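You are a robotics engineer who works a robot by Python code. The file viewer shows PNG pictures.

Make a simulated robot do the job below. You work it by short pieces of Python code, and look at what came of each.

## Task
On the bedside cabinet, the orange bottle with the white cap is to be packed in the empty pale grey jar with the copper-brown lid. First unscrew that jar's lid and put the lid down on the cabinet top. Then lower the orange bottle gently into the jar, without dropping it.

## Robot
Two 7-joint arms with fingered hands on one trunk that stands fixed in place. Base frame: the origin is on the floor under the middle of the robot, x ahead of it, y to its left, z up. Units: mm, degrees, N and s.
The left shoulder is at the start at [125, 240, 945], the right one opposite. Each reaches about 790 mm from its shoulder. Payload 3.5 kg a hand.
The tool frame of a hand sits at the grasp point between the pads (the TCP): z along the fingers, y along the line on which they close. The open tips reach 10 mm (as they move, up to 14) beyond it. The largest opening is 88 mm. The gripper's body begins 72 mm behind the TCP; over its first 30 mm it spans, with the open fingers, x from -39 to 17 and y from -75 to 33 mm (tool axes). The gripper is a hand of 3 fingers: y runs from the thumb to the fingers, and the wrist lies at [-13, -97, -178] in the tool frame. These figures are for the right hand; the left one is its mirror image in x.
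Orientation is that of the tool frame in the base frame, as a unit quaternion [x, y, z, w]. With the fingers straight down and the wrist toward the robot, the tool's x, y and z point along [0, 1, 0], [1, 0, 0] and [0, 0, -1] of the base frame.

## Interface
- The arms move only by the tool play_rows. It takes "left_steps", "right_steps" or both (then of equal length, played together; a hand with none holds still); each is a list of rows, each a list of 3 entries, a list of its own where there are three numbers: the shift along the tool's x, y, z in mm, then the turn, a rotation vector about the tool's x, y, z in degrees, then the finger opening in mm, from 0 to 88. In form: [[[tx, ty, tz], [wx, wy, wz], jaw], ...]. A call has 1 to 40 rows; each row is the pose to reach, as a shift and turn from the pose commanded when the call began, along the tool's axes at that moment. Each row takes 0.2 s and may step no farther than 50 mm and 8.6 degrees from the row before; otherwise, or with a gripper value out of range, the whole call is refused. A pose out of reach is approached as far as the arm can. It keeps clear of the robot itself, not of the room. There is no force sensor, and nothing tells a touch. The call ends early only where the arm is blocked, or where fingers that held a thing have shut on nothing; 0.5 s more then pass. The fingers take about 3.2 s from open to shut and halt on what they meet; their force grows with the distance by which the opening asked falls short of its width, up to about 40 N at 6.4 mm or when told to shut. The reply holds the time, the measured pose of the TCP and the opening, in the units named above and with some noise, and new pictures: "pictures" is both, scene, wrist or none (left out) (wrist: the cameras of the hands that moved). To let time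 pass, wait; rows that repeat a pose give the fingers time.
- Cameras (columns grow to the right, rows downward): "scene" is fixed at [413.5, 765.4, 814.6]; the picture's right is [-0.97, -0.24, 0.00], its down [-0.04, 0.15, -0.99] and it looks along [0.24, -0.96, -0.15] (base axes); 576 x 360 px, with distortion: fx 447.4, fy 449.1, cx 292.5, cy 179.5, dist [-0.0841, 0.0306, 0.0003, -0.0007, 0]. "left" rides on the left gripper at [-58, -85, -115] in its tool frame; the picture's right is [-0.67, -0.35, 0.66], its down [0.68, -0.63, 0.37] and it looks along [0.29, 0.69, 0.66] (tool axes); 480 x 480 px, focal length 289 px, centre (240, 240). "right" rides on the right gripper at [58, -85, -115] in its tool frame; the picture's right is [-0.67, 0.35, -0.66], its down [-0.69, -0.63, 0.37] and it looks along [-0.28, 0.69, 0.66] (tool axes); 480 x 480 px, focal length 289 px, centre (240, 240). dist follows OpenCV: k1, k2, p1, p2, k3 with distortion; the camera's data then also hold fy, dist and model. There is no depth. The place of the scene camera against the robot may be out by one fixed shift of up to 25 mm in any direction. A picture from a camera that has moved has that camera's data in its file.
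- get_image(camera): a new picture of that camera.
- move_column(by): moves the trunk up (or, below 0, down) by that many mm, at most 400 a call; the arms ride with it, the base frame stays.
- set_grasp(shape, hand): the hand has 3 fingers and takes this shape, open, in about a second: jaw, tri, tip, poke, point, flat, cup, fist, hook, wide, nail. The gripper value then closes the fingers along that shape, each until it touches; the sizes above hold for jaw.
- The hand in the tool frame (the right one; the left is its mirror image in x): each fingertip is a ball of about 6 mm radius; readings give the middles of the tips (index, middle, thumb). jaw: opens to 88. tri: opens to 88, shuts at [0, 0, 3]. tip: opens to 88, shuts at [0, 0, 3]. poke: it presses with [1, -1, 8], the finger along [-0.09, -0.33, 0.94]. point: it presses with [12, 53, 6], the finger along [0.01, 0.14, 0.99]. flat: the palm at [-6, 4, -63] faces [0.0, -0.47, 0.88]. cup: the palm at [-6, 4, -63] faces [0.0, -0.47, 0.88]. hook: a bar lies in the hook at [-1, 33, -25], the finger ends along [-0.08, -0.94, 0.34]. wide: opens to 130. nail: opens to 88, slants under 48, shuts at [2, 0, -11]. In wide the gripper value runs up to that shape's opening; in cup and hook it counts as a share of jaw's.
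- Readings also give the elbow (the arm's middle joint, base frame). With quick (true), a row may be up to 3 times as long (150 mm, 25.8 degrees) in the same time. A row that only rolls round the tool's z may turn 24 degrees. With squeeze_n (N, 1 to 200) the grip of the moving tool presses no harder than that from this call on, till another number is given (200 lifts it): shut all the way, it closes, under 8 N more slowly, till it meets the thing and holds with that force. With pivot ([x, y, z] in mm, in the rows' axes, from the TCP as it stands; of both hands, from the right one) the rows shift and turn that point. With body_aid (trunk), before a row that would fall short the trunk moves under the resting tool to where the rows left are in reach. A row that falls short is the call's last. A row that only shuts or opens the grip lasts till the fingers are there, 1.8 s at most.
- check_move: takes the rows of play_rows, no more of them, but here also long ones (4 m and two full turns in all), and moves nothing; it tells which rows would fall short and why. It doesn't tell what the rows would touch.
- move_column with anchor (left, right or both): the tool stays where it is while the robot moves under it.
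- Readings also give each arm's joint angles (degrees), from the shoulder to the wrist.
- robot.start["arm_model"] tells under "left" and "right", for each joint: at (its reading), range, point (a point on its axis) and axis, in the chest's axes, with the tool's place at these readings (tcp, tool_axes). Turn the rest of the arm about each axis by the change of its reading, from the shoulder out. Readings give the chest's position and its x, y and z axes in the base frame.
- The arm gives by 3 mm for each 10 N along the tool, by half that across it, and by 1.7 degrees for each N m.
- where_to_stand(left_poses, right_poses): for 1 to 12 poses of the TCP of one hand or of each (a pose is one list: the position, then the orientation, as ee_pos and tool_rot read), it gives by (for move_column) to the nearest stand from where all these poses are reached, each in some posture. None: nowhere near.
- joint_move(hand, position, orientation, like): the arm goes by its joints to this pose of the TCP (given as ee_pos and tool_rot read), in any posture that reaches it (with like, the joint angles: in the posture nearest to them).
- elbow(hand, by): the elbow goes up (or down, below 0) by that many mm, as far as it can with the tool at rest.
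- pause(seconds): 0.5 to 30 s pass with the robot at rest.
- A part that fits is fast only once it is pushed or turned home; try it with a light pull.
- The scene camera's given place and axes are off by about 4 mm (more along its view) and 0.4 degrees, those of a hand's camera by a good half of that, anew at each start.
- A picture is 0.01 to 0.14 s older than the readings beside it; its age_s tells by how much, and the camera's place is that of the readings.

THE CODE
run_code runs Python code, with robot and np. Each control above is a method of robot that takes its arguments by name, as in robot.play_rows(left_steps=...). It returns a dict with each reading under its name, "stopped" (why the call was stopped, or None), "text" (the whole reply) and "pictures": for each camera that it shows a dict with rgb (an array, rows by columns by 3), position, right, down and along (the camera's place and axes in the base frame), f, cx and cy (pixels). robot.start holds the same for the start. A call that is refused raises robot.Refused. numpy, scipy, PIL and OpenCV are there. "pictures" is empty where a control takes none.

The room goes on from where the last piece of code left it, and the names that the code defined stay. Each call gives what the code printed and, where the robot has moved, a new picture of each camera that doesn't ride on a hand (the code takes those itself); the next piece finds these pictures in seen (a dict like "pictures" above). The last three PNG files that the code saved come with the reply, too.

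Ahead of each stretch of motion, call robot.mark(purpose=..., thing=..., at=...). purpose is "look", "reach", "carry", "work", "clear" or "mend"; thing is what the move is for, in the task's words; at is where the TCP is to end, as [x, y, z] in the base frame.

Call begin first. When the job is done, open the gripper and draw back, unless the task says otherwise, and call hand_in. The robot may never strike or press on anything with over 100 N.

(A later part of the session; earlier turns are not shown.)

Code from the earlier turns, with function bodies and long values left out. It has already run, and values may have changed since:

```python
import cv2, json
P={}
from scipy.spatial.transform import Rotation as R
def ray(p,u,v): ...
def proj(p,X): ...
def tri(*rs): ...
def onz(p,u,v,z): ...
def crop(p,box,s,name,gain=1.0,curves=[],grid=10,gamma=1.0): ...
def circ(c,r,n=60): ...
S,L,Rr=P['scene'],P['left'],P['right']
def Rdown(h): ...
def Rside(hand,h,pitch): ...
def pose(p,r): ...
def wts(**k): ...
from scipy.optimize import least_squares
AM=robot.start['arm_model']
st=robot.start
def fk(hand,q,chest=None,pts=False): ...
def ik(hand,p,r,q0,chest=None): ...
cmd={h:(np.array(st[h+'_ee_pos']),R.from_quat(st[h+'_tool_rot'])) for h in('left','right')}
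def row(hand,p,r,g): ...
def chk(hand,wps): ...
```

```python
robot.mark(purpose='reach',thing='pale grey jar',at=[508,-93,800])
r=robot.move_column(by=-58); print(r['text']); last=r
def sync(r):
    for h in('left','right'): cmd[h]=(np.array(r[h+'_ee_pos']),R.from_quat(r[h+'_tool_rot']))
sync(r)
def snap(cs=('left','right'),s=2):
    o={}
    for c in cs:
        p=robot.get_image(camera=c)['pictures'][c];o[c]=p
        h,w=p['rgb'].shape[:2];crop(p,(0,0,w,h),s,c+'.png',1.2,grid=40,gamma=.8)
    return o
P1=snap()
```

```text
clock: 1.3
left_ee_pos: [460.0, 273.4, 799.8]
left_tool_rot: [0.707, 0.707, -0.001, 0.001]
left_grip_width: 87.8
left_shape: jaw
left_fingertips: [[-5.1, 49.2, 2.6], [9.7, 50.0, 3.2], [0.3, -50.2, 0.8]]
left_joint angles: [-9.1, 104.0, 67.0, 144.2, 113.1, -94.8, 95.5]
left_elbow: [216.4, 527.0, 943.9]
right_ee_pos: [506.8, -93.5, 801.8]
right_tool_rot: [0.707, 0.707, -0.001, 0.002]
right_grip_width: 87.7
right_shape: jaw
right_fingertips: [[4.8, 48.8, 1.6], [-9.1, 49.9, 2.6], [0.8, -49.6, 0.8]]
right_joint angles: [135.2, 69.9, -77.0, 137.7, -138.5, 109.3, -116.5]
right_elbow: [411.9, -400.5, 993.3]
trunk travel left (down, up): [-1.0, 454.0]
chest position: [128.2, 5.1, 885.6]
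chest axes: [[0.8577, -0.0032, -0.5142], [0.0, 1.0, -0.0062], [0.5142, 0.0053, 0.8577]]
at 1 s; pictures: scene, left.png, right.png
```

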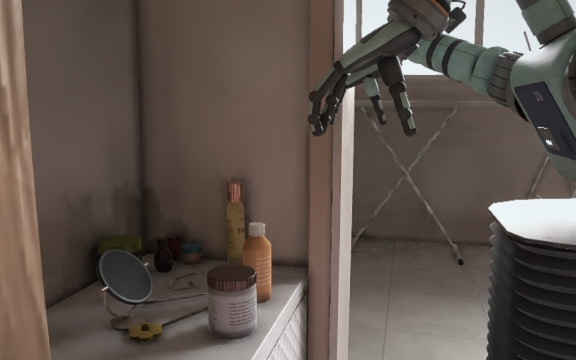

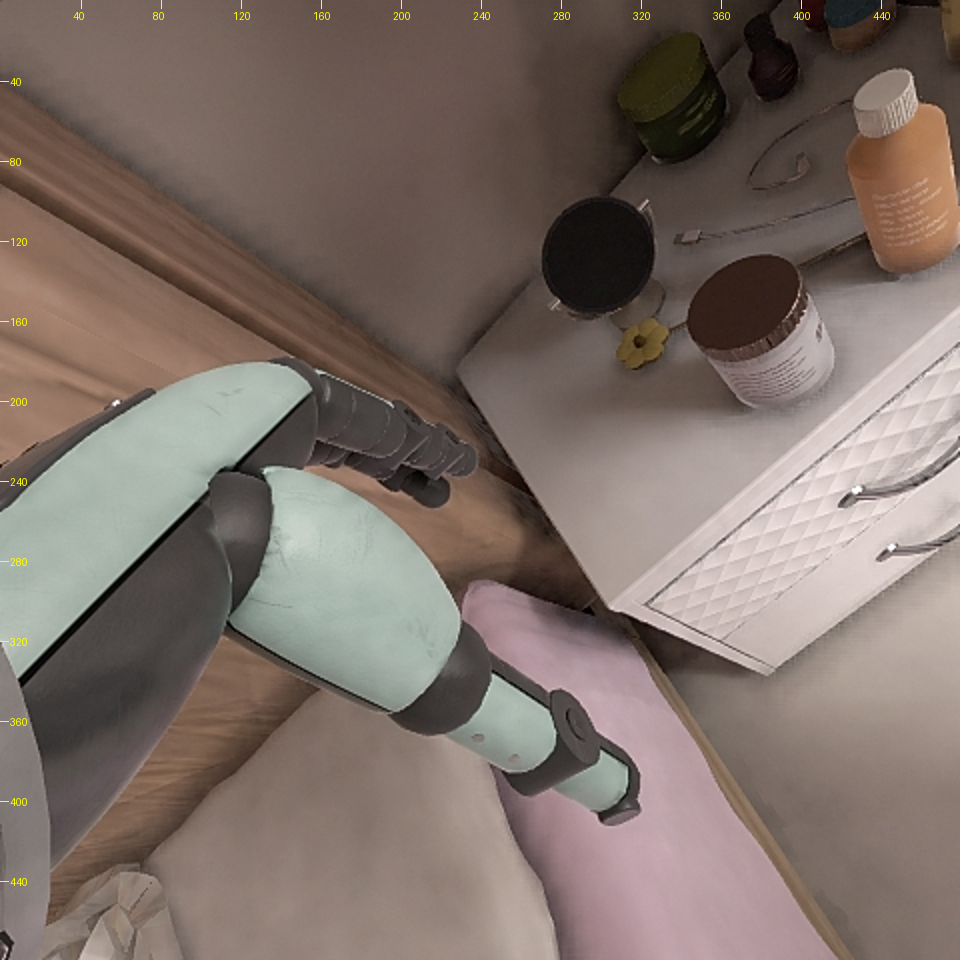

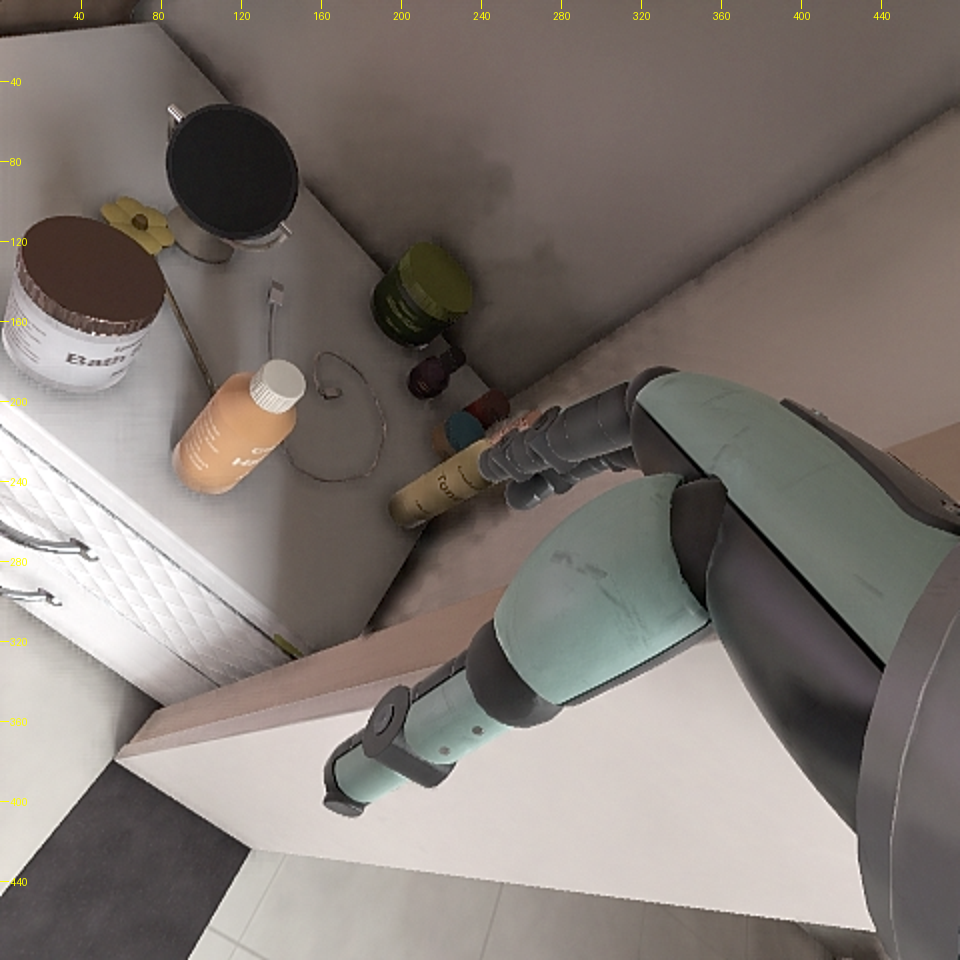

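```python
J=np.array([681,118,553.])
def c1(hand,wps):
    t=chk(hand,wps);return t.split('\n')[0][:260]
for hand,h0 in(('left',0),('right',30)):
    print(hand,'cw',c1(hand,[(J+[0,0,80],Rdown(h0))]+[(J,Rdown(h0-k*15)) for k in range(11)]))
    print(hand,'ccw',c1(hand,[(J+[0,0,80],Rdown(h0))]+[(J,Rdown(h0+k*15)) for k in range(11)]))
H=np.array([681,118,503.])
for hand,hs in(('right',(20,35,50)),('left',(-30,-50,-70,-90))):
    for h in hs:
        for pt in (0,10,20,30):
            rr=Rside(hand,h,pt)
            print(hand,h,pt,c1(hand,[(H-rr.apply([0,0,90])+[0,0,30],rr),(H,rr)]))
```

```text
ool turned by [15.0, -26.0, 0.0] degr
left ccw left hand would fall short: row 1, 2, 3, 4, 5, 6, 7, 8, 9, 10, 11, 12 (row 1: joint 2 at its end (1 is at the shoulder); short by 80.0 mm and 0.0 degrees; no clear posture reaches the last pose from here; it does with the tool turned by [-15.0, -26.0, 0.0] deg
right cw right hand would fall short: row 6, 7, 8, 9, 10, 11, 12 (row 6: the arm would meet the robot's body; short by 0.0 mm and 3.0 degrees; no clear posture reaches the last pose from here; with body_aid the robot looks for a place from which the rows are in reach)
right ccw right hand would fall short: row 4, 5, 6, 7, 8, 9, 10, 11, 12 (row 4: joint 7 at its end (1 is at the shoulder); short by 1.0 mm and 7.0 degrees; no clear posture reaches the last pose from here; with body_aid the robot looks for a place from which the rows ar
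right 20 0 right hand would fall short: row 1, 2 (row 1: joint 1, 5 at its end (1 is at the shoulder); short by 225.0 mm and 73.0 degrees; no clear posture reaches the last pose from here; it does with the tool turned by [-7.0, 20.0, 21.0] degrees about the base axes; wi
right 20 10 right hand would fall short: row 1, 2 (row 1: the arm would meet the robot's body; short by 155.0 mm and 49.0 degrees; no clear posture reaches the last pose from here; it does with the tool turned by [5.0, 2.0, 30.0] degrees about the base axes; with body_aid
right 20 20 right hand would fall short: row 1, 2 (row 1: the arm would meet the robot's body; short by 107.0 mm and 32.0 degrees; no clear posture reaches the last pose from here; it does with the tool turned by [10.0, 3.0, 28.0] degrees about the base axes; with body_ai
right 20 30 right hand would fall short: row 1, 2 (row 1: the arm would meet the robot's body; short by 73.0 mm and 21.0 degrees; another posture of the arm reaches the last pose; with body_aid the robot looks for a place from which the rows are in reach)
right 35 0 right hand would fall short: row 1, 2 (row 1: joint 5 at its end (1 is at the shoulder); short by 235.0 mm and 73.0 degrees; another posture of the arm reaches the last pose; with body_aid the robot looks for a place from which the rows are in reach)
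right 35 10 right hand would fall short: row 1, 2 (row 1: joint 1, 5 at its end (1 is at the shoulder); short by 202.0 mm and 61.0 degrees; another posture of the arm reaches the last pose; with body_aid the robot looks for a place from which the rows are in reach)
right 35 20 right hand would fall short: row 1, 2 (row 1: the arm would meet the robot's body; short by 157.0 mm and 45.0 degrees; another posture of the arm reaches the last pose; with body_aid the robot looks for a place from which the rows are in reach)
right 35 30 right hand would fall short: row 1, 2 (row 1: the arm would meet the robot's body; short by 62.0 mm and 16.0 degrees; another posture of the arm reaches the last pose; with body_aid the robot looks for a place from which the rows are in reach)
right 50 0 right hand would fall short: row 1, 2 (row 1: joint 5 at its end (1 is at the shoulder); short by 233.0 mm and 70.0 degrees; another posture of the arm reaches the last pose; with body_aid the robot looks for a place from which the rows are in reach)
right 50 10 right hand would fall short: row 1, 2 (row 1: joint 5 at its end (1 is at the shoulder); short by 210.0 mm and 59.0 degrees; another posture of the arm reaches the last pose; with body_aid the robot looks for a place from which the rows are in reach)
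right 50 20 right hand would fall short: row 1, 2 (row 1: joint 5 at its end (1 is at the shoulder); short by 186.0 mm and 49.0 degrees; another posture of the arm reaches the last pose; with body_aid the robot looks for a place from which the rows are in reach)
right 50 30 right hand would fall short: row 1, 2 (row 1: joint 5 at its end (1 is at the shoulder); short by 150.0 mm and 36.0 degrees; another posture of the arm reaches the last pose; with body_aid the robot looks for a place from which the rows are in reach)
left -30 0 left hand would fall short: row 1, 2 (row 1: joint 4 at its end (1 is at the shoulder); short by 314.0 mm and 101.0 degrees; another posture of the arm reaches the last pose; with body_aid the robot looks for a place from which the rows are in reach)
left -30 10 left hand would fall short: row 1, 2 (row 1: joint 4 at its end (1 is at the shoulder); short by 300.0 mm and 94.0 degrees; another posture of the arm reaches the last pose; with body_aid the robot looks for a place from which the rows are in reach)
left -30 20 left hand would fall short: row 1, 2 (row 1: joint 4 at its end (1 is at the shoulder); short by 289.0 mm and 86.0 degrees; another posture of the arm reaches the last pose; with body_aid the robot looks for a place from which the rows are in reach)
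left -30 30 left hand would fall short: row 1, 2 (row 1: joint 4 at its end (1 is at the shoulder); short by 274.0 mm and 77.0 degrees; another posture of the arm reaches the last pose; with body_aid the robot looks for a place from which the rows are in reach)
left -50 0 left hand would fall short: row 1, 2 (row 1: joint 1, 7 at its end (1 is at the shoulder); short by 165.0 mm and 49.0 degrees; another posture of the arm reaches the last pose; with body_aid the robot looks for a place from which the rows are in reach)
left -50 10 left hand would fall short: row 1, 2 (row 1: joint 1, 7 at its end (1 is at the shoulder); short by 143.0 mm and 40.0 degrees; another posture of the arm reaches the last pose; with body_aid the robot looks for a place from which the rows are in reach)
left -50 20 left hand would fall short: row 1, 2 (row 1: joint 1, 7 at its end (1 is at the shoulder); short by 120.0 mm and 32.0 degrees; another posture of the arm reaches the last pose; with body_aid the robot looks for a place from which the rows are in reach)
left -50 30 left hand would fall short: row 1, 2 (row 1: joint 1, 7 at its end (1 is at the shoulder); short by 96.0 mm and 23.0 degrees; another posture of the arm reaches the last pose; with body_aid the robot looks for a place from which the rows are in reach)
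left -70 0 every row is in reach
left -70 10 left hand would fall short: row 1, 2 (row 1: joint 1, 7 at its end (1 is at the shoulder); short by 138.0 mm and 35.0 degrees; another posture of the arm reaches the last pose; with body_aid the robot looks for a place from which the rows are in reach)
left -70 20 left hand would fall short: row 1, 2 (row 1: joint 1, 7 at its end (1 is at the shoulder); short by 110.0 mm and 25.0 degrees; another posture of the arm reaches the last pose; with body_aid the robot looks for a place from which the rows are in reach)
left -70 30 left hand would fall short: row 1, 2 (row 1: joint 1, 7 at its end (1 is at the shoulder); short by 77.0 mm and 16.0 degrees; another posture of the arm reaches the last pose; with body_aid the robot looks for a place from which the rows are in reach)
left -90 0 left hand would fall short: row 1, 2 (row 1: joint 1, 2 at its end (1 is at the shoulder); short by 84.0 mm and 21.0 degrees; another posture of the arm reaches the last pose; with body_aid the robot looks for a place from which the rows are in reach)
left -90 10 left hand would fall short: row 1, 2 (row 1: joint 1, 2 at its end (1 is at the shoulder); short by 64.0 mm and 15.0 degrees; another posture of the arm reaches the last pose; with body_aid the robot looks for a place from which the rows are in reach)
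left -90 20 left hand would fall short: row 1, 2 (row 1: joint 1, 2 at its end (1 is at the shoulder); short by 42.0 mm and 9.0 degrees; another posture of the arm reaches the last pose; with body_aid the robot looks for a place from which the rows are in reach)
left -90 30 left hand would fall short: row 1, 2 (row 1: joint 1, 2 at its end (1 is at the shoulder); short by 22.0 mm and 4.0 degrees; another posture of the arm reaches the last pose; with body_aid the robot looks for a place from which the rows are in reach)
at 1 s; pictures: scene
```

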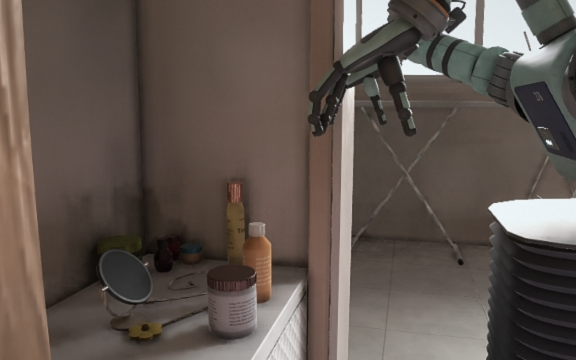

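```python
CH=(np.array(last['chest position']),np.array(last['chest axes']))
MD={h:dict(p=np.array(AM[h]['point']),a=np.array(AM[h]['axis'])/np.linalg.norm(AM[h]['axis'],axis=1)[:,None],at=np.array(AM[h]['at']),rg=np.array(AM[h]['range']),tcp=np.array(AM[h]['tcp']),T=np.array(AM[h]['tool_axes']).T) for h in AM}
def fkj(hand,q):
    m=MD[hand];Rm=CH[1].T;t=CH[0].copy();ps=np.zeros((7,3));ax=np.zeros((7,3));d=np.radians(q-m['at'])
    for i in range(7):
        p=m['p'][i];ps[i]=Rm@p+t;ax[i]=Rm@m['a'][i]
        Ri=cv2.Rodrigues(m['a'][i]*d[i])[0];t=t+Rm@(p-Ri@p);Rm=Rm@Ri
    X=Rm@m['tcp']+t
    return X,Rm@m['T'],ps,np.vstack([np.cross(ax,X-ps).T,200*ax.T])
def ik2(hand,p,r,q,n=60,mg=3,center=0.0):
    rg=MD[hand]['rg'];lo=rg[:,0]+mg;hi=rg[:,1]-mg;Rt=r.as_matrix();q=np.clip(np.array(q,float),lo,hi)
    for k in range(n):
        X,T,ps,Jc=fkj(hand,q);e=np.r_[p-X,200*cv2.Rodrigues(Rt@T.T)[0].ravel()];en=np.linalg.norm(e)
        if en<0.2 and (center==0 or k>8):break
        w=np.ones(7)
        z=-center*((q-rg.mean(1))/((rg[:,1]-rg[:,0])/2))**5*(k<8)
        for _ in range(3):
            Jw=Jc*w;Ji=Jw.T@np.linalg.inv(Jw@Jw.T+(20+en*5)*np.eye(6));dq=np.degrees(Ji@e+(np.eye(7)-Ji@Jw)@(z*w))
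            bad=((q<=lo+1e-6)&(dq<0))|((q>=hi-1e-6)&(dq>0))
            if not bad.any():break
            w[bad]=0
        dq*=min(1,20/np.abs(dq).max());q=np.clip(q+dq,lo,hi)
    return q,en,ps
rng=np.random.default_rng(0)
def sols(hand,p,r,n=60):
    rg=MD[hand]['rg'];o=[]
    for i in range(n):
        q,e,ps=ik2(hand,p,r,rng.uniform(rg[:,0],rg[:,1]))
        if e<.5 and all(np.abs(q-s[0]).max()>25 for s in o):o.append((q,ps))
    return sorted(o,key=lambda s:(np.sign(s[0][6]),s[0][0]))
np.set_printoptions(suppress=True,linewidth=170)
for hand,h0 in(('left',-15),('right',30)):
    for q,ps in sols(hand,J,Rdown(h0)):
        lim=[]
        for sg in(-1,1):
            qq=q;h=h0
            while abs(h-h0)<180:
                q2,e,_=ik2(hand,J,Rdown(h+sg*5),qq,20,center=.02)
                if e>.5 or np.abs(q2-qq).max()>25:break
                qq=q2;h+=sg*5
            lim.append(h)
        print(hand,q.round(),ps[3].round(),lim)
```

```text
left [  81.   52.  -57.   96. -161.   73. -149.] [420. 386. 754.] [-45, 120]
left [ 106.   57.  -94.   96. -149.   54. -122.] [453. 376. 853.] [-45, 120]
left [ 137.   42. -143.   95. -152.   27.  -68.] [477. 276. 966.] [-130, 120]
left [  59.    3.    5.   95.   34. -101.   28.] [336. 206. 608.] [-130, 115]
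left [ 59.  15.  -6.  95. 161.  99. 158.] [348. 258. 615.] [-130, 20]
left [ 66. -18.  30.  95. 135.  98. 123.] [325. 103. 636.] [-130, 20]
left [ 82.  52. -58.  96.  60. -73.  72.] [421. 386. 756.] [-130, 115]
left [ 112.   57. -102.   96.   59.  -50.   91.] [459. 368. 873.] [-130, 90]
left [ 136.   43. -141.   95.   43.  -28.  123.] [477. 281. 963.] [-130, 90]
right [  98.   17.  -66.   64. -158.   68. -155.] [ 464. -191.  759.] [-35, 50]
right [ 132.   12. -129.   64. -106.   27. -115.] [ 472. -128.  905.] [-35, 50]
right [ 77. -18.   2.  63.  12. -82.  22.] [358. -81. 677.] [-35, 90]
right [ 77. -20.   5.  63. 143.  82. 153.] [354. -74. 679.] [20, 90]
right [ 82.   2. -31.  63.  38. -81.  44.] [ 411. -151.  689.] [-35, 90]
right [ 98.  17. -67.  64.  60. -68.  63.] [ 464. -191.  761.] [-35, 90]
right [ 123.   17. -112.   64.   79.  -40.   77.] [ 482. -160.  873.] [-35, 90]
right [ 138.    5. -144.   63.   99.  -16.   77.] [455. -94. 924.] [-35, 90]
at 1 s; pictures: none, as the robot has not moved
```

```python
H=np.array([681,118,497.])
for h,pt in((30,15),(35,10),(35,15),(40,10),(40,15),(45,10),(35,20)):
    print('---',h,pt)
    for q,ps in sols('right',H,Rside('right',h,pt),40): print(q.round(),ps[3].round(),ps[5].round())
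print('bottle top')
for q,ps in sols('right',np.array([682,-12,600.]),Rdown(30),40): print(q.round(),ps[3].round())
```

```text
--- 30 15
[  62.  -20.  -20.   40.  -77.  -62. -162.] [299. -82. 636.] [481. 114. 531.]
[ 62. -20. -20.  40.  69.  62. -15.] [299. -82. 636.] [481. 114. 531.]
[  70.  -10.  -49.   40.  -40.  -77. -154.] [ 336. -108.  642.] [481. 114. 531.]
[ 72.  -9. -55.  40. 102.  79. -17.] [ 344. -111.  645.] [481. 114. 531.]
[  79.   -5.  -75.   40.  -10.  -87. -142.] [ 370. -115.  664.] [481. 114. 531.]
[ 82.  -5. -81.  41. 125.  89. -11.] [ 377. -114.  672.] [481. 114. 531.]
[  92.   -5. -104.   41.   23.  -93. -127.] [ 397. -101.  701.] [481. 114. 531.]
[ 106.  -14. -144.   40.   62.  -87. -113.] [395. -57. 745.] [481. 114. 531.]
[  96.   -6. -114.   40.  157.   93.    1.] [400. -93. 713.] [481. 114. 531.]
--- 35 10
[  59.  -20.  -15.   41.  -94.  -52. -156.] [289. -88. 627.] [480.  96. 515.]
[ 64. -11. -39.  42.  82.  65.  -8.] [ 318. -114.  627.] [480.  96. 515.]
[ 81.  -2. -84.  42. 120.  85.  -4.] [ 379. -128.  665.] [480.  96. 515.]
[  83.   -2.  -88.   42.   -5.  -87. -132.] [ 384. -126.  670.] [480.  96. 515.]
[ 102.  -10. -136.   42.   45.  -90. -109.] [403. -78. 731.] [480.  96. 515.]
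[  98.   -7. -126.   42.  161.   91.   13.] [405. -92. 720.] [480.  96. 515.]
--- 35 15
[  58.  -20.  -16.   46.  -85.  -51. -169.] [284. -90. 624.] [482.  97. 531.]
[ 58. -20. -16.  46.  69.  51. -16.] [284. -90. 624.] [482.  97. 531.]
[ 71.  -4. -59.  47. 106.  76. -17.] [ 351. -135.  638.] [482.  97. 531.]
[  77.   -1.  -74.   47.  -15.  -83. -146.] [ 375. -139.  656.] [482.  97. 531.]
[ 90.  -0. -99.  47. 140.  90.  -4.] [ 406. -126.  695.] [482.  97. 531.]
[ 104.   -7. -131.   47.   44.  -90. -115.] [415. -86. 742.] [482.  97. 531.]
--- 40 10
[ 55. -20. -11.  47.  56.  42.  -1.] [277. -94. 619.] [483.  78. 515.]
[  55.  -20.  -11.   47. -102.  -42. -160.] [277. -94. 618.] [483.  78. 515.]
[  59.  -11.  -32.   47.  -73.  -54. -159.] [ 304. -123.  615.] [483.  78. 515.]
[  69.   -1.  -60.   48.  -40.  -70. -149.] [ 350. -148.  632.] [483.  78. 515.]
[ 103.   -6. -135.   47.   38.  -88. -107.] [416. -92. 737.] [483.  78. 515.]
[  91.    1. -106.   48.  138.   88.    6.] [ 410. -132.  697.] [483.  78. 515.]
--- 40 15
[ 55. -20. -13.  51.  70.  41. -16.] [274. -96. 616.] [485.  80. 531.]
[  78.    4.  -77.   52.  -14.  -80. -147.] [ 385. -159.  657.] [485.  80. 531.]
[ 84.   4. -89.  53. 130.  84.  -8.] [ 403. -154.  677.] [485.  80. 531.]
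[ 110.   -9. -144.   52.   50.  -84. -107.] [419. -74. 765.] [485.  80. 531.]
--- 45 10
[  53.  -20.   -7.   51. -111.  -31. -162.] [268. -98. 613.] [487.  61. 515.]
[ 54. -17. -14.  51.  62.  35.  -2.] [ 275. -109.  610.] [487.  61. 515.]
[  66.    0.  -54.   52.  -49.  -60. -155.] [ 341. -163.  621.] [487.  61. 515.]
[ 68.   2. -60.  52. 102.  64.  -7.] [ 351. -166.  627.] [487.  61. 515.]
[  78.    6.  -81.   52.  -21.  -75. -140.] [ 388. -169.  656.] [487.  61. 515.]
[  92.    4. -109.   52.    7.  -85. -122.] [ 421. -146.  703.] [487.  61. 515.]
[  89.    5. -103.   52.  133.   83.    6.] [ 416. -153.  694.] [487.  61. 515.]
--- 35 20
[ 59. -15. -26.  50.  86.  58. -29.] [ 296. -105.  621.] [485.  99. 546.]
[  66.   -7.  -46.   50.  -39.  -71. -169.] [ 331. -130.  627.] [485.  99. 546.]
[ 70.  -4. -55.  51. 109.  76. -26.] [ 349. -138.  635.] [485.  99. 546.]
[  76.   -0.  -69.   51.  -13.  -82. -156.] [ 373. -143.  652.] [485.  99. 546.]
[ 86.   2. -89.  51. 136.  89. -15.] [ 404. -139.  686.] [485.  99. 546.]
[  91.    2.  -98.   51.   18.  -91. -137.] [ 414. -132.  702.] [485.  99. 546.]
[ 111.  -10. -142.   50.   59.  -84. -115.] [416. -65. 771.] [485.  99. 546.]
bottle top
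[ 129.   42. -115.   89. -127.   37. -120.] [ 483. -281.  933.]
[ 143.   32. -138.   89. -125.   18.  -94.] [ 474. -220.  986.]
[ 70.   6. -10.  88. 160. 104. 149.] [ 384. -199.  645.]
[  70.  -12.   10.   88.   28. -106.   16.] [ 353. -119.  648.]
[ 73. -20.  20.  88. 134. 104. 121.] [342. -86. 661.]
[ 76.  23. -29.  88.  58. -95.  48.] [ 418. -267.  680.]
[100.  44. -71.  89.  70. -67.  64.] [ 469. -323.  808.]
[ 124.   44. -107.   89.   72.  -43.   75.] [ 483. -295.  912.]
[ 144.   31. -140.   89.   62.  -16.   98.] [ 472. -214.  990.]
at 1 s; pictures: none, as the robot has not moved
```

```python
RH=Rside('right',33,15)
PRE=H+RH.apply([0,-18,-95])+[0,0,5]
print(PRE)
def sim(hand,q0,q1,n=10):
    for s in np.linspace(0,1,n+1):
        X,T,ps,_=fkj(hand,q0+(q1-q0)*s);print(' tcp',X.round(),'z',T[:,2].round(2),'elb',ps[3].round(),'wr',ps[5].round())
qr=np.array(last['right_joint angles']);ql=np.array(last['left_joint angles'])
for seed in([77,10,-74,70,-15,-83,-140],[75,10,-70,70,110,80,-12]):
    q,e,ps=ik2('right',PRE,RH,seed);print(q.round(),e);sim('right',qr,q)
# left: walk the posture to the start heading
q=np.array([100,55,-85,96,60,-60,80.])
for h in range(-15,-121,-5):
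    q,e,ps=ik2('left',J,Rdown(h),q,center=.02)
    if h%15==0:print(h,q.round(),round(e,1),ps[3].round())
q,e,ps=ik2('left',J+[0,0,60],Rdown(-110),q);print(q.round(),e);qL=q;sim('left',ql,q)
for w in([([560,250,720],Rdown(-40)),(J+[0,0,60],Rdown(-110))],[(J+[0,0,60],Rdown(-110))],[([560,150,680],Rdown(-30)),(J+[0,0,60],Rdown(-110))]):
    print(c1('left',w+[(J,Rdown(h)) for h in range(-110,111,20)]))
```

```text
[594.23760904  83.11838378 526.58780928]
[  65.   10.  -73.   81.  -11. -106. -150.] 0.0016633662507170505
 tcp [ 505. -100.  803.] z [ 0.  0. -1.] elb [ 415. -400.  995.] wr [ 407. -113.  980.]
 tcp [487. -36. 764.] z [-0.2   0.08 -0.98] elb [ 440. -380.  966.] wr [436. -93. 952.]
 tcp [458.  30. 742.] z [-0.41  0.22 -0.89] elb [ 459. -360.  930.] wr [460. -73. 917.]
 tcp [434.  92. 743.] z [-0.58  0.39 -0.71] elb [ 471. -341.  890.] wr [479. -54. 876.]
 tcp [430. 145. 759.] z [-0.67  0.58 -0.46] elb [ 476. -322.  847.] wr [490. -36. 831.]
 tcp [455. 181. 777.] z [-0.62  0.77 -0.17] elb [ 473. -304.  802.] wr [494. -18. 783.]
 tcp [503. 198. 777.] z [-0.41  0.91  0.08] elb [ 462. -285.  757.] wr [490.  -0. 734.]
 tcp [559. 192. 748.] z [-0.08  0.97  0.23] elb [ 443. -267.  714.] wr [477.  17. 686.]
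 tcp [603. 167. 688.] z [0.31 0.93 0.21] elb [ 416. -248.  676.] wr [457.  34. 639.]
 tcp [617. 127. 608.] z [0.63 0.77 0.03] elb [ 384. -229.  642.] wr [429.  52. 597.]
 tcp [594.  83. 527.] z [ 0.81  0.53 -0.26] elb [ 347. -209.  615.] wr [395.  69. 560.]
[ 64.   9. -71.  81. 101. 105. -37.] 0.005533638522592317
 tcp [ 505. -100.  803.] z [ 0.  0. -1.] elb [ 415. -400.  995.] wr [ 407. -113.  980.]
 tcp [431. -87. 749.] z [-0.5   0.06 -0.86] elb [ 440. -380.  965.] wr [436. -93. 952.]
 tcp [353. -67. 745.] z [-0.86  0.15 -0.49] elb [ 459. -360.  929.] wr [460. -73. 917.]
 tcp [299. -41. 782.] z [-0.97  0.26 -0.01] elb [ 471. -341.  889.] wr [479. -54. 876.]
 tcp [289. -11. 841.] z [-0.82  0.38  0.44] elb [ 476. -322.  845.] wr [490. -35. 831.]
 tcp [327.  19. 893.] z [-0.47  0.48  0.74] elb [ 472. -304.  799.] wr [494. -17. 783.]
 tcp [405.  45. 913.] z [-0.04  0.55  0.84] elb [ 460. -285.  754.] wr [490.   0. 734.]
 tcp [498.  65. 882.] z [0.37 0.58 0.73] elb [ 441. -267.  711.] wr [477.  17. 686.]
 tcp [578.  76. 797.] z [0.67 0.58 0.46] elb [ 414. -248.  673.] wr [457.  34. 640.]
 tcp [616.  80. 670.] z [0.82 0.56 0.11] elb [ 381. -229.  639.] wr [429.  52. 597.]
 tcp [594.  83. 527.] z [ 0.81  0.53 -0.26] elb [ 343. -209.  613.] wr [395.  69. 560.]
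-15 [ 99.  57. -84.  96.  60. -59.  83.] 0.0 [446. 384. 827.]
-30 [ 99.  59. -85.  94.  67. -46.  58.] 0.0 [442. 392. 833.]
-45 [101.  60. -87.  89.  84. -37.  25.] 0.0 [442. 392. 839.]
-60 [ 98.  58. -81.  83. 108. -41.  -9.] 0.0 [442. 389. 827.]
-75 [ 94.  55. -73.  75. 123. -54. -32.] 0.0 [444. 378. 806.]
-90 [ 93.  49. -67.  65. 132. -70. -47.] 0.0 [451. 357. 791.]
-105 [ 94.  43. -62.  53. 138. -88. -58.] 0.0 [461. 325. 783.]
-120 [  96.   35.  -58.   39.  141. -105.  -67.] 0.0 [472. 283. 783.]
[ 97.  44. -57.  56. 141. -99. -52.] 0.00045043334997598214
 tcp [458. 266. 805.] z [ 0.01  0.   -1.  ] elb [218. 526. 945.] wr [360. 279. 982.]
 tcp [482. 306. 803.] z [-0.05 -0.03 -1.  ] elb [209. 534. 914.] wr [394. 326. 985.]
 tcp [503. 337. 789.] z [-0.11 -0.08 -0.99] elb [211. 538. 878.] wr [427. 374. 974.]
 tcp [524. 354. 764.] z [-0.16 -0.13 -0.98] elb [224. 535. 842.] wr [462. 414. 948.]
 tcp [548. 354. 731.] z [-0.2  -0.18 -0.96] elb [248. 526. 808.] wr [502. 437. 911.]
 tcp [573. 335. 696.] z [-0.24 -0.2  -0.95] elb [281. 508. 781.] wr [545. 438. 869.]
 tcp [598. 299. 664.] z [-0.26 -0.19 -0.95] elb [320. 484. 763.] wr [591. 416. 830.]
 tcp [621. 253. 638.] z [-0.25 -0.17 -0.95] elb [362. 452. 756.] wr [635. 375. 799.]
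 tcp [642. 203. 620.] z [-0.21 -0.12 -0.97] elb [402. 415. 761.] wr [673. 322. 782.]
 tcp [660. 156. 611.] z [-0.12 -0.06 -0.99] elb [438. 373. 778.] wr [704. 262. 779.]
 tcp [681. 118. 613.] z [ 0.  0. -1.] elb [467. 328. 806.] wr [726. 205. 791.]
left hand would fall short: row 2, 3, 4, 5, 6, 7, 8, 9, 10, 11, 12, 13, 14 (row 2: joint 1, 2 at its end (1 is at the shoulder); short by 87.0 mm and 29.0 degrees; another posture of the arm reaches the last pose; with body_aid the robot looks for a place from
left hand would fall short: row 1, 2, 3, 4, 5, 6, 7, 8, 9, 10, 11, 12, 13 (row 1: joint 2 at its end (1 is at the shoulder); short by 87.0 mm and 29.0 degrees; another posture of the arm reaches the last pose; with body_aid the robot looks for a place from whi
left hand would fall short: row 2, 3, 4, 5, 6, 7, 8, 9, 10, 11, 12, 13, 14 (row 2: joint 1, 2 at its end (1 is at the shoulder); short by 75.0 mm and 42.0 degrees; another posture of the arm reaches the last pose; with body_aid the robot looks for a place from
at 1 s; pictures: scene
```

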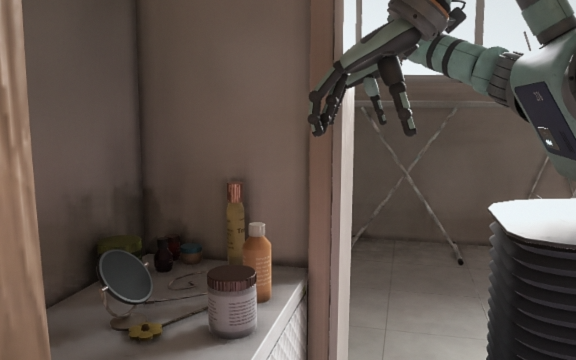

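```python
def jpath(hand,q0,q1,p1,r1,shrink=1.0,n=12):
    p0,r0=cmd[hand];X0=fkj(hand,q0)[0];o=[]
    for s in np.linspace(0,1,n+1)[1:]:
        X,T,ps,_=fkj(hand,q0+(q1-q0)*s);X=X+(p0-X0)*(1-s);lin=p0+(p1-p0)*s
        o.append((lin+(X-lin)*shrink,R.from_matrix(T)))
    o[-1]=(p1,r1);return o
PRE=H+RH.apply([0,-18,-105])+[0,0,8]
qR,e,ps=ik2('right',PRE,RH,[70,12,-80,85,-5,-106,-145]);print(qR.round())
for sh in(1,.75,.5,.25,0):
    w=jpath('right',qr,qR,PRE,RH,sh);print('R',sh,c1('right',w+[(H,RH)]))
for sh in(1.3,1,.5,0):
    w=jpath('left',ql,qL,J+[0,0,60],Rdown(-110),sh);print('L',sh,c1('left',w+[(J,Rdown(h)) for h in range(-110,111,20)]))
```

```text
[  68.   12.  -77.   85.   -5. -112. -145.]
R 1 every row is in reach
R 0.75 every row is in reach
R 0.5 every row is in reach
R 0.25 right hand would fall short: row 5, 6, 7, 8, 9, 10 (row 5: joint 7 at its end (1 is at the shoulder); short by 9.0 mm and 6.0 degrees; another posture of the arm reaches the last pose; with body_aid the robot looks for a place from which the rows are in reach)
R 0 right hand would fall short: row 4, 5, 6, 7, 8, 9, 10 (row 4: joint 7 at its end (1 is at the shoulder); short by 9.0 mm and 6.0 degrees; another posture of the arm reaches the last pose; with body_aid the robot looks for a place from which the rows are in rea
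L 1.3 left hand would fall short: row 7, 8, 9, 10, 11, 12, 13, 14, 15, 16, 17, 18, 19, 20, 21, 22, 23, 24 (row 7: joint 1, 5 at its end (1 is at the shoulder); short by 9.0 mm and 2.0 degrees; another posture of the arm reaches the last pose; with body_aid the robot
L 1 left hand would fall short: row 8, 9, 10, 11, 12, 13, 14, 15, 16, 17, 18, 19, 20, 21, 22, 23, 24 (row 8: joint 1, 5 at its end (1 is at the shoulder); short by 24.0 mm and 6.0 degrees; another posture of the arm reaches the last pose; with body_aid the robot l
L 0.5 left hand would fall short: row 9, 10, 11, 12, 13, 14, 15, 16, 17, 18, 19, 20, 21, 22, 23, 24 (row 9: joint 1, 5 at its end (1 is at the shoulder); short by 20.0 mm and 7.0 degrees; another posture of the arm reaches the last pose; with body_aid the robot look
L 0 left hand would fall short: row 9, 10, 11, 12, 13, 14, 15, 16, 17, 18, 19, 20, 21, 22, 23, 24 (row 9: joint 1, 2 at its end (1 is at the shoulder); short by 13.0 mm and 5.0 degrees; another posture of the arm reaches the last pose; with body_aid the robot look
at 1 s; pictures: scene
```

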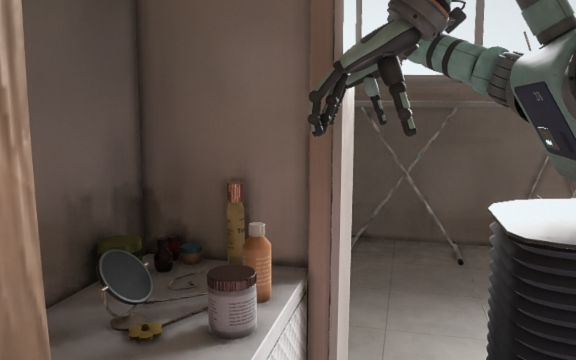

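```python
def resample(hand,wps,g0,ds=40,da=8.0):
    # wps: (p,r,g[,ds]) -> absolute rows of even pace
    pts=[(cmd[hand][0],cmd[hand][1],g0)]+[(np.array(w[0],float),w[1],w[2]) for w in wps]
    c=[0]
    for a,b,w in zip(pts,pts[1:],wps):
        d=w[3] if len(w)>3 else ds
        c.append(c[-1]+max(np.linalg.norm(b[0]-a[0])/d,np.degrees((a[1].inv()*b[1]).magnitude())/da,1e-6))
    n=int(np.ceil(c[-1]-1e-6));o=[]
    for s in np.linspace(0,c[-1],n+1)[1:]:
        i=min(np.searchsorted(c,s-1e-9)-1,len(pts)-2);u=(s-c[i])/(c[i+1]-c[i]);a,b=pts[i],pts[i+1]
        o.append((a[0]+(b[0]-a[0])*u,a[1]*R.from_rotvec((a[1].inv()*b[1]).as_rotvec()*u),a[2]+(b[2]-a[2])*u))
    return o
def handpts(hand,g):
    s=1 if hand=='right' else -1;w=g/2+6
    return [([5*s,w,0],8),([-9*s,w,0],8),([0,-w,0],8),([10*s,w+6,-35],9),([-12*s,w+4,-35],9),([0,30,-72],22),([0,-35,-60],20),([-11*s,-20,-95],30),([-11*s,-60,-110],35),([-13*s,-97,-178],45),([58*s,-85,-115],25)]
def cyl(X,c,rad,top):
    dr=np.linalg.norm(X[:2]-c)-rad;dz=X[2]-top
    return np.hypot(max(dr,0),max(dz,0)) if max(dr,dz)>0 else max(dr,dz)
def clear(hand,rows):
    for p,r,g in rows:
        Q=[(p+r.apply(a),b) for a,b in handpts(hand,g)]
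        print(p.round(),round(g),'jar %d bot %d table %d frame %d'%(min(cyl(X,J[:2],40,560)-b for X,b in Q),min(cyl(X,np.array([682,-12]),28,610)-b for X,b in Q),min(np.hypot(max(610-X[0],0),max(X[2]-461,0))-b for X,b in Q),min(np.hypot(max(545-X[0],0),max(X[1]+180,0))-b for X,b in Q)))
w=jpath('right',qr,qR,PRE,RH,.6)
rowsR=resample('right',[(p,r,88) for p,r in w],88,ds=35,da=8.2);print(len(rowsR));clear('right',rowsR)
print(c1('right',[(p,r) for p,r,g in rowsR]+[(H,RH)]))
```

```text
27
[504. -77. 789.] 88 jar 283 bot 200 table 320 frame 71
[500. -61. 776.] 88 jar 262 bot 185 table 305 frame 78
[495. -45. 765.] 88 jar 245 bot 174 table 292 frame 73
[490. -28. 755.] 88 jar 231 bot 168 table 282 frame 61
[484. -11. 747.] 88 jar 218 bot 167 table 275 frame 51
[478.   6. 742.] 88 jar 210 bot 172 table 271 frame 42
[473.  23. 737.] 88 jar 206 bot 176 table 269 frame 36
[470.  39. 735.] 88 jar 204 bot 180 table 270 frame 31
[467.  55. 734.] 88 jar 204 bot 185 table 272 frame 30
[469.  68. 734.] 88 jar 201 bot 179 table 274 frame 30
[471.  82. 735.] 88 jar 197 bot 168 table 276 frame 33
[479.  93. 735.] 88 jar 191 bot 157 table 269 frame 35
[487. 104. 734.] 88 jar 185 bot 146 table 247 frame 41
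[498. 111. 731.] 88 jar 174 bot 135 table 226 frame 47
[511. 117. 727.] 88 jar 163 bot 125 table 208 frame 56
[524. 121. 720.] 88 jar 148 bot 114 table 194 frame 67
[539. 123. 710.] 88 jar 133 bot 106 table 183 frame 81
[552. 123. 698.] 88 jar 116 bot 91 table 177 frame 96
[564. 122. 683.] 88 jar 98 bot 76 table 169 frame 112
[576. 119. 668.] 88 jar 81 bot 64 table 156 frame 129
[584. 114. 649.] 88 jar 65 bot 57 table 144 frame 146
[591. 110. 630.] 88 jar 49 bot 51 table 132 frame 164
[594. 104. 610.] 88 jar 32 bot 44 table 118 frame 181
[596.  97. 589.] 88 jar 25 bot 42 table 101 frame 180
[595.  91. 570.] 88 jar 33 bot 44 table 85 frame 176
[590.  84. 551.] 88 jar 45 bot 47 table 70 frame 174
[586.  78. 532.] 88 jar 57 bot 47 table 54 frame 172
every row is in reach
at 1 s; pictures: scene
```

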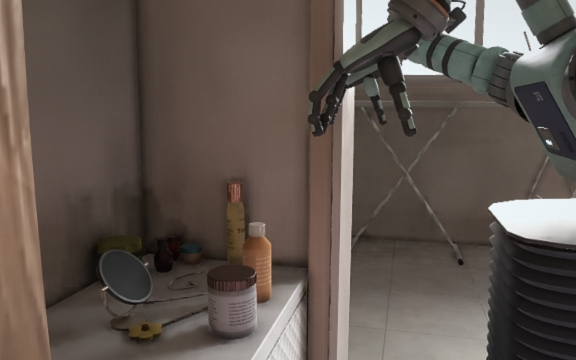

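```python
def armsim(hand,rows,q):
    worst=1e9
    for p,r,g in rows:
        q,e,ps=ik2(hand,p,r,q,center=.01)
        seg=[ps[3]+(ps[5]-ps[3])*u for u in np.linspace(0,1,12)]+[ps[4]]
        d=min(np.hypot(max(548-X[0],0),max(X[1]+180,0)) for X in seg);worst=min(worst,d)
    return round(worst),q.round(),round(e,1)
cands={}
for sh,bk in((.6,0),(.6,40),(.6,70),(.75,40),(.75,60),(.5,70)):
    w=jpath('right',qr,qR,PRE,RH,sh);ss=np.linspace(0,1,13)[1:]
    w=[(p+np.array([-bk,0,0])*np.sin(np.pi*s),r,88) for (p,r),s in zip(w,ss)]
    rows=resample('right',w,88,ds=35,da=8.2);cands[sh,bk]=rows
    print(sh,bk,armsim('right',rows,qr),c1('right',[(p,r) for p,r,g in rows]+[(H,RH)]))
```

```text
0.6 0 (43, array([  50.,    4.,  -56.,   84.,  -35.,  -90., -169.]), np.float64(0.0)) every row is in reach
0.6 40 (70, array([  23.,  -20.,  -11.,   84., -161.,  -14., -132.]), np.float64(76.8)) every row is in reach
0.6 70 (80, array([  23.,  -20.,  -11.,   84., -161.,  -14., -132.]), np.float64(76.8)) every row is in reach
0.75 40 (70, array([  23.,  -20.,  -11.,   84., -161.,  -14., -132.]), np.float64(76.8)) every row is in reach
0.75 60 (75, array([  23.,  -20.,  -11.,   84., -161.,  -14., -132.]), np.float64(76.8)) right hand would fall short: row 20, 21, 22, 23, 24, 25, 26, 27, 28 (row 20: the arm would meet the robot's body; short by 11.0 mm and 3.0 degrees; another posture of the arm reaches the last pose; with body_aid the robot looks for a place from which the rows 
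0.5 70 (81, array([  50.,    4.,  -56.,   84.,  -35.,  -90., -169.]), np.float64(0.0)) every row is in reach
at 1 s; pictures: scene
```

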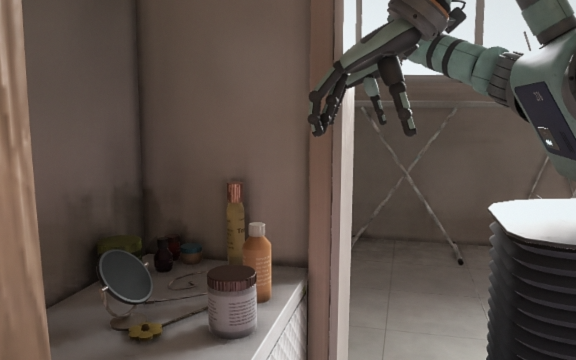

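```python
grip={'left':88,'right':88}
def brief(r):
    print('stopped:',r['stopped'],'clock',r['clock'],'chest',r['chest position'])
    for h in('left','right'):
        p=np.array(r[h+'_ee_pos']);rr=R.from_quat(r[h+'_tool_rot'])
        print(h,p,'err',(p-cmd[h][0]).round(1),np.degrees((rr*cmd[h][1].inv()).as_rotvec()).round(1),'grip',r[h+'_grip_width'],r[h+'_fingertips'],'q',r[h+'_joint angles'],'elb',r[h+'_elbow'])
    keys=('clock','left_','right_','trunk travel','chest ')
    for l in r['text'].split('\n'):
        if not l.startswith(keys):print('>>',l)
def play(left=None,right=None,**k):
    global last,CH
    a={}
    for h,rows in(('left',left),('right',right)):
        if rows:a[h+'_steps']=[row(h,*x) for x in rows]
    r=robot.play_rows(**a,**k);last=r;CH=(np.array(r['chest position']),np.array(r['chest axes']))
    for h,rows in(('left',left),('right',right)):
        if rows:cmd[h]=(np.array(rows[-1][0],float),rows[-1][1]);grip[h]=rows[-1][2]
    brief(r);return r
rows=cands[.5,70];n=len(rows)
rows=[(p,r,max(106,130-4*(i+1))) for i,(p,r,g) in enumerate(rows)]
clear('right',rows[-8:])
robot.mark(purpose='reach',thing='pale grey jar',at=H.tolist())
r=robot.set_grasp(shape='wide',hand='right')
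r=play(right=rows)
P2=snap()
```

```text
[526. 105. 656.] 106 jar 93 bot 91 table 165 frame 151
[539. 102. 639.] 106 jar 75 bot 76 table 146 frame 166
[553. 100. 621.] 106 jar 57 bot 63 table 128 frame 181
[562.  95. 603.] 106 jar 46 bot 56 table 111 frame 177
[571.  91. 584.] 106 jar 43 bot 52 table 96 frame 174
[578.  87. 567.] 106 jar 48 bot 48 table 82 frame 172
[582.  82. 549.] 106 jar 54 bot 43 table 68 frame 172
[586.  78. 532.] 106 jar 60 bot 38 table 54 frame 172
stopped: None clock 8.9 chest [127.1, 6.2, 886.0]
left [460.4 273.2 798.4] err [ 0.4 -0.2 -1.4] [ 0.   0.2 -0. ] grip 87.8 [[-5.1, 49.2, 2.6], [9.7, 50.0, 3.2], [0.3, -50.2, 0.8]] q [-9.3, 104.3, 66.2, 144.0, 112.4, -94.2, 95.4] elb [215.0, 527.3, 945.0]
right [585.8  78.5 530.2] err [-0.3  0.6 -2. ] [ 0.2 -0.   0.3] grip 106.5 [[4.9, 59.2, -2.7], [-9.0, 58.7, -1.9], [0.3, -58.6, -4.5]] q [55.2, 8.2, -62.9, 85.5, -25.6, -96.7, -161.4] elb [303.3, -212.6, 589.6]
>> right joints allow a turn about the tool's z of: [80.0, -100.0]
at 9 s; pictures: scene, left.png, right.png
```

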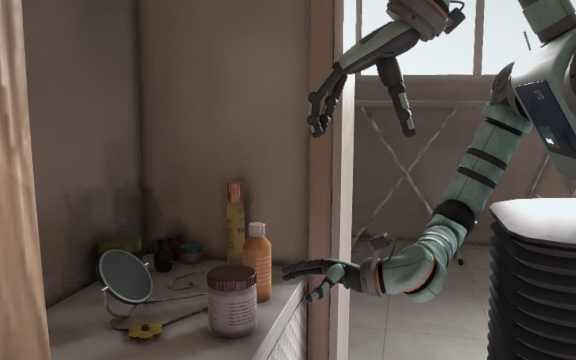

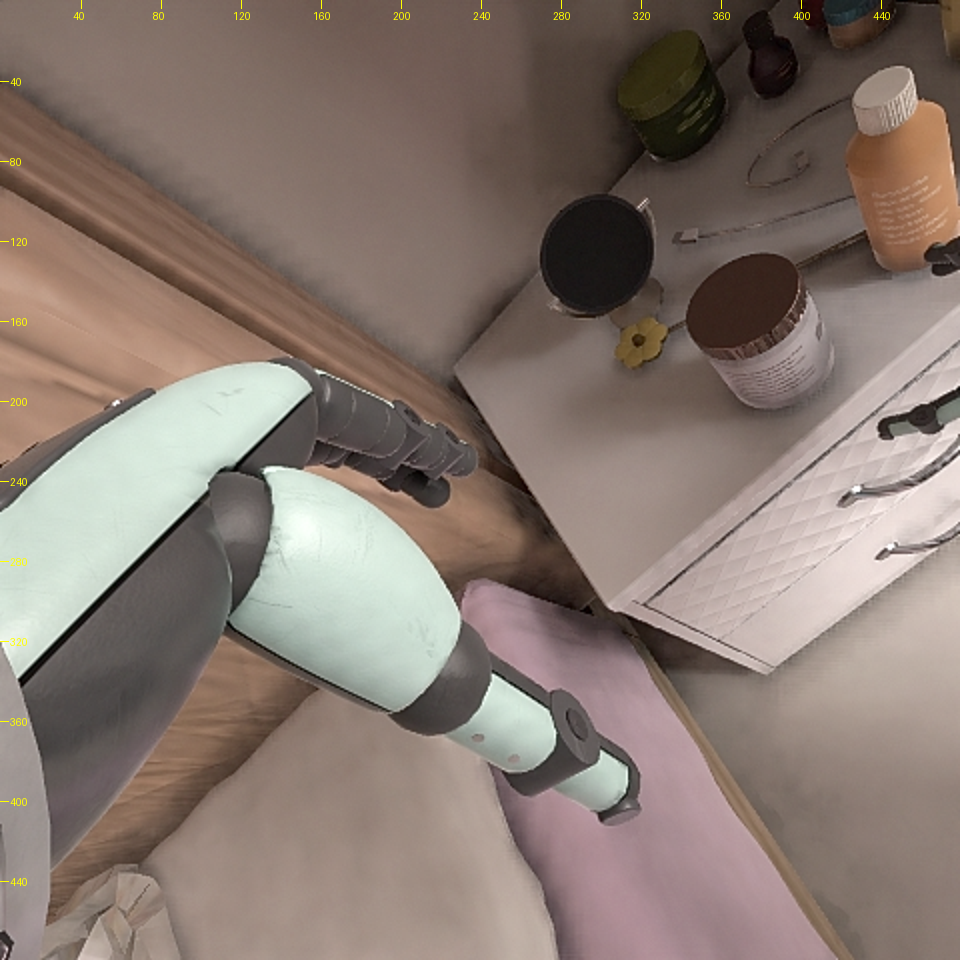

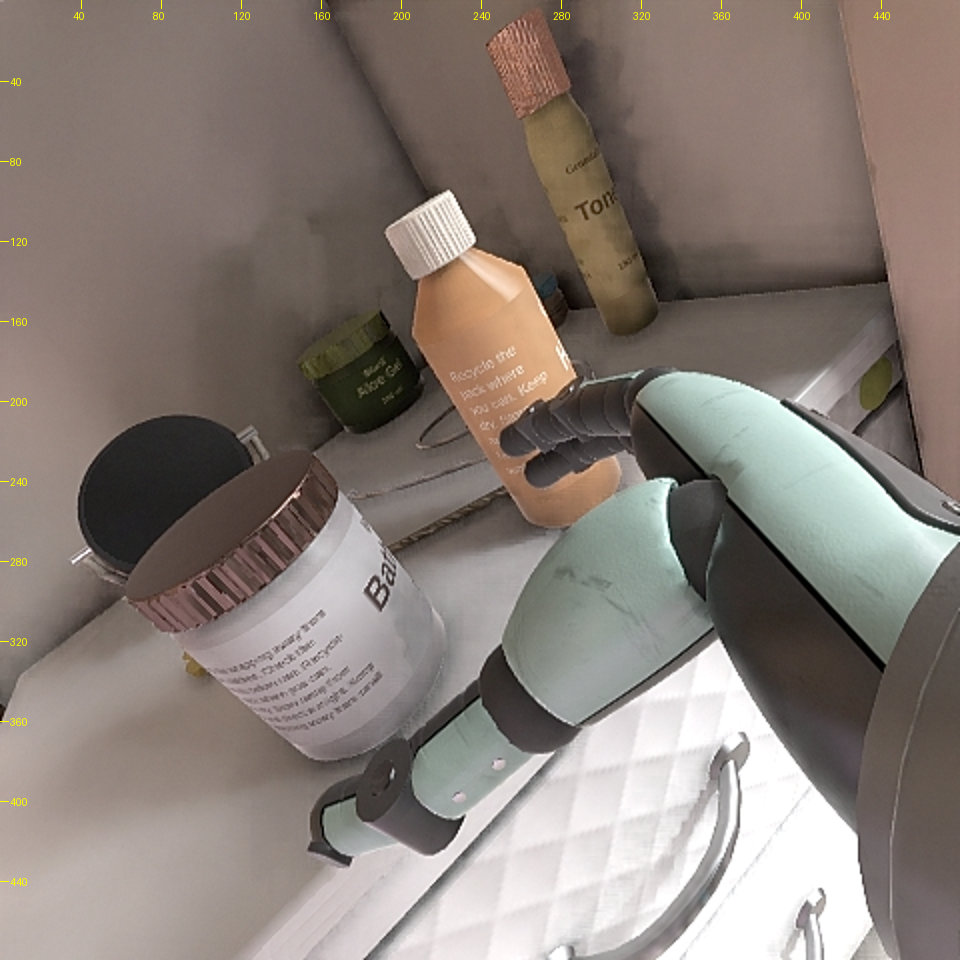

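```python
from scipy.ndimage import map_coordinates,gaussian_filter
from scipy.spatial import ConvexHull
def adj(p,c):
    A=np.array([p['right'],p['down'],p['along']]).T;q=dict(p)
    q['position']=np.array(p['position'])+A@c[:3];B=A@R.from_rotvec(np.radians(c[3:])).as_matrix()
    q['right'],q['down'],q['along']=B.T;q['cx']=p['cx']-.5;q['cy']=p['cy']-.5;return q
def hull(p,o):
    x,y,z,rad,h=o;uv=proj(p,np.vstack([circ([x,y,z],rad,72),circ([x,y,z-h],rad,72)]));return uv,ConvexHull(uv)
def edges(p,o,w=4,n=70):
    uv,hl=hull(p,o);V=uv[hl.vertices];V=np.vstack([V,V[:1]]);s=np.r_[0,np.cumsum(np.linalg.norm(np.diff(V,axis=0),axis=1))]
    im=gaussian_filter(np.sqrt(p['rgb'].astype(float)),(.6,.6,0));out=[];ts=np.arange(-w,w+.01,.25)
    for t in np.linspace(0,s[-1],n,endpoint=False):
        i=np.searchsorted(s,t,'right')-1;d=(V[i+1]-V[i])/(s[i+1]-s[i]);c=V[i]+d*(t-s[i]);nr=np.array([d[1],-d[0]])
        Q=c+ts[:,None]*nr
        if Q.min()<1 or Q[:,0].max()>im.shape[1]-2 or Q[:,1].max()>im.shape[0]-2:continue
        v=np.stack([map_coordinates(im[...,k],[Q[:,1],Q[:,0]],order=1) for k in range(3)],1)
        g=gaussian_filter(np.linalg.norm(np.gradient(v,axis=0),axis=1),2);k=g.argmax()
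        if 0<k<len(ts)-1 and g[k]>.12:out.append(Q[k])
    return np.array(out)
def sd(p,o,E):
    uv,hl=hull(p,o);return (E@hl.equations[:,:2].T+hl.equations[:,2]).max(1)
CAM={c:np.zeros(6) for c in('left','right','scene')}
OBJ={'lid':np.array([681,118,559,39,16.]),'cap':np.array([683,-12,609,15,20.])}
views=[('left',P['left'],OBJ.keys()),('right',P['right'],OBJ.keys()),('scene',P['scene'],OBJ.keys()),('left',P1['left'],OBJ.keys()),('right',P1['right'],OBJ.keys()),('right',P2['right'],OBJ.keys()),('left',P2['left'],OBJ.keys())]
def bundle(views,ws=(5,3,2,2)):
    names=list(OBJ);cs=list(CAM);sig=np.r_[[2.2]*3,[.22]*3,[2.2]*3,[.22]*3,[10]*3,[.4]*3]
    for w in ws:
        E=[(c,p,k,edges(adj(p,CAM[c]),OBJ[k],w)) for c,p,ks in views for k in ks]
        def un(x):return {k:x[5*i:5*i+5] for i,k in enumerate(names)},{c:x[5*len(names)+6*i:][:6] for i,c in enumerate(cs)}
        def f(x):
            O,C=un(x);rs=np.concatenate([sd(adj(p,C[c]),O[k],e) for c,p,k,e in E])
            rs=np.sign(rs)*np.sqrt(np.log1p((rs/.6)**2))*.5
            return np.r_[rs,x[5*len(names):]/sig]
        s=least_squares(f,np.concatenate([OBJ[k] for k in names]+[CAM[c] for c in cs]),max_nfev=25,x_scale='jac')
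        O,C=un(s.x);OBJ.update(O);CAM.update(C)
    print({k:v.round(1) for k,v in OBJ.items()},{k:v.round(2) for k,v in CAM.items()})
    print([(c,k,round(float(np.median(np.abs(sd(adj(p,CAM[c]),OBJ[k],e)))),2)) for c,p,k,e in E])
bundle(views)
def ocv(o):return [circ(o[:3],o[3]),circ(o[:3]-[0,0,o[4]],o[3])]
cv=ocv(OBJ['lid'])+ocv(OBJ['cap'])+[circ([*OBJ['lid'][:2],461],37),circ([*OBJ['cap'][:2],461],25)]
crop(adj(P2['right'],CAM['right']),(50,80,330,390),4,'a.png',1.1,cv,grid=20,gamma=.9)
crop(adj(S,CAM['scene']),(180,200,310,350),7,'b.png',1.3,cv,gamma=.8)
crop(adj(P1['left'],CAM['left']),(330,20,480,220),5,'c.png',1.3,cv,gamma=.8)
```

```text
{'lid': array([685.3, 117.2, 557.5,  39.8,  16.8]), 'cap': array([684.9, -13.1, 608.3,  15.1,  20.7])} {'left': array([-0.61, -1.55,  1.45, -0.09,  0.22, -0.05]), 'right': array([ 1.61, -1.05, -1.88,  0.12,  0.07,  0.01]), 'scene': array([-3.99, -2.03, -9.47,  0.37, -0.24, -0.15])}
[('left', 'lid', 0.53), ('left', 'cap', 0.77), ('right', 'lid', 0.25), ('right', 'cap', 0.26), ('scene', 'lid', 0.24), ('scene', 'cap', 0.25), ('left', 'lid', 0.47), ('left', 'cap', 0.28), ('right', 'lid', 0.26), ('right', 'cap', 0.26), ('right', 'lid', 0.24), ('right', 'cap', 0.25), ('left', 'lid', 0.04), ('left', 'cap', 0.24)]
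at 9 s; pictures: a.png, b.png, c.png
```

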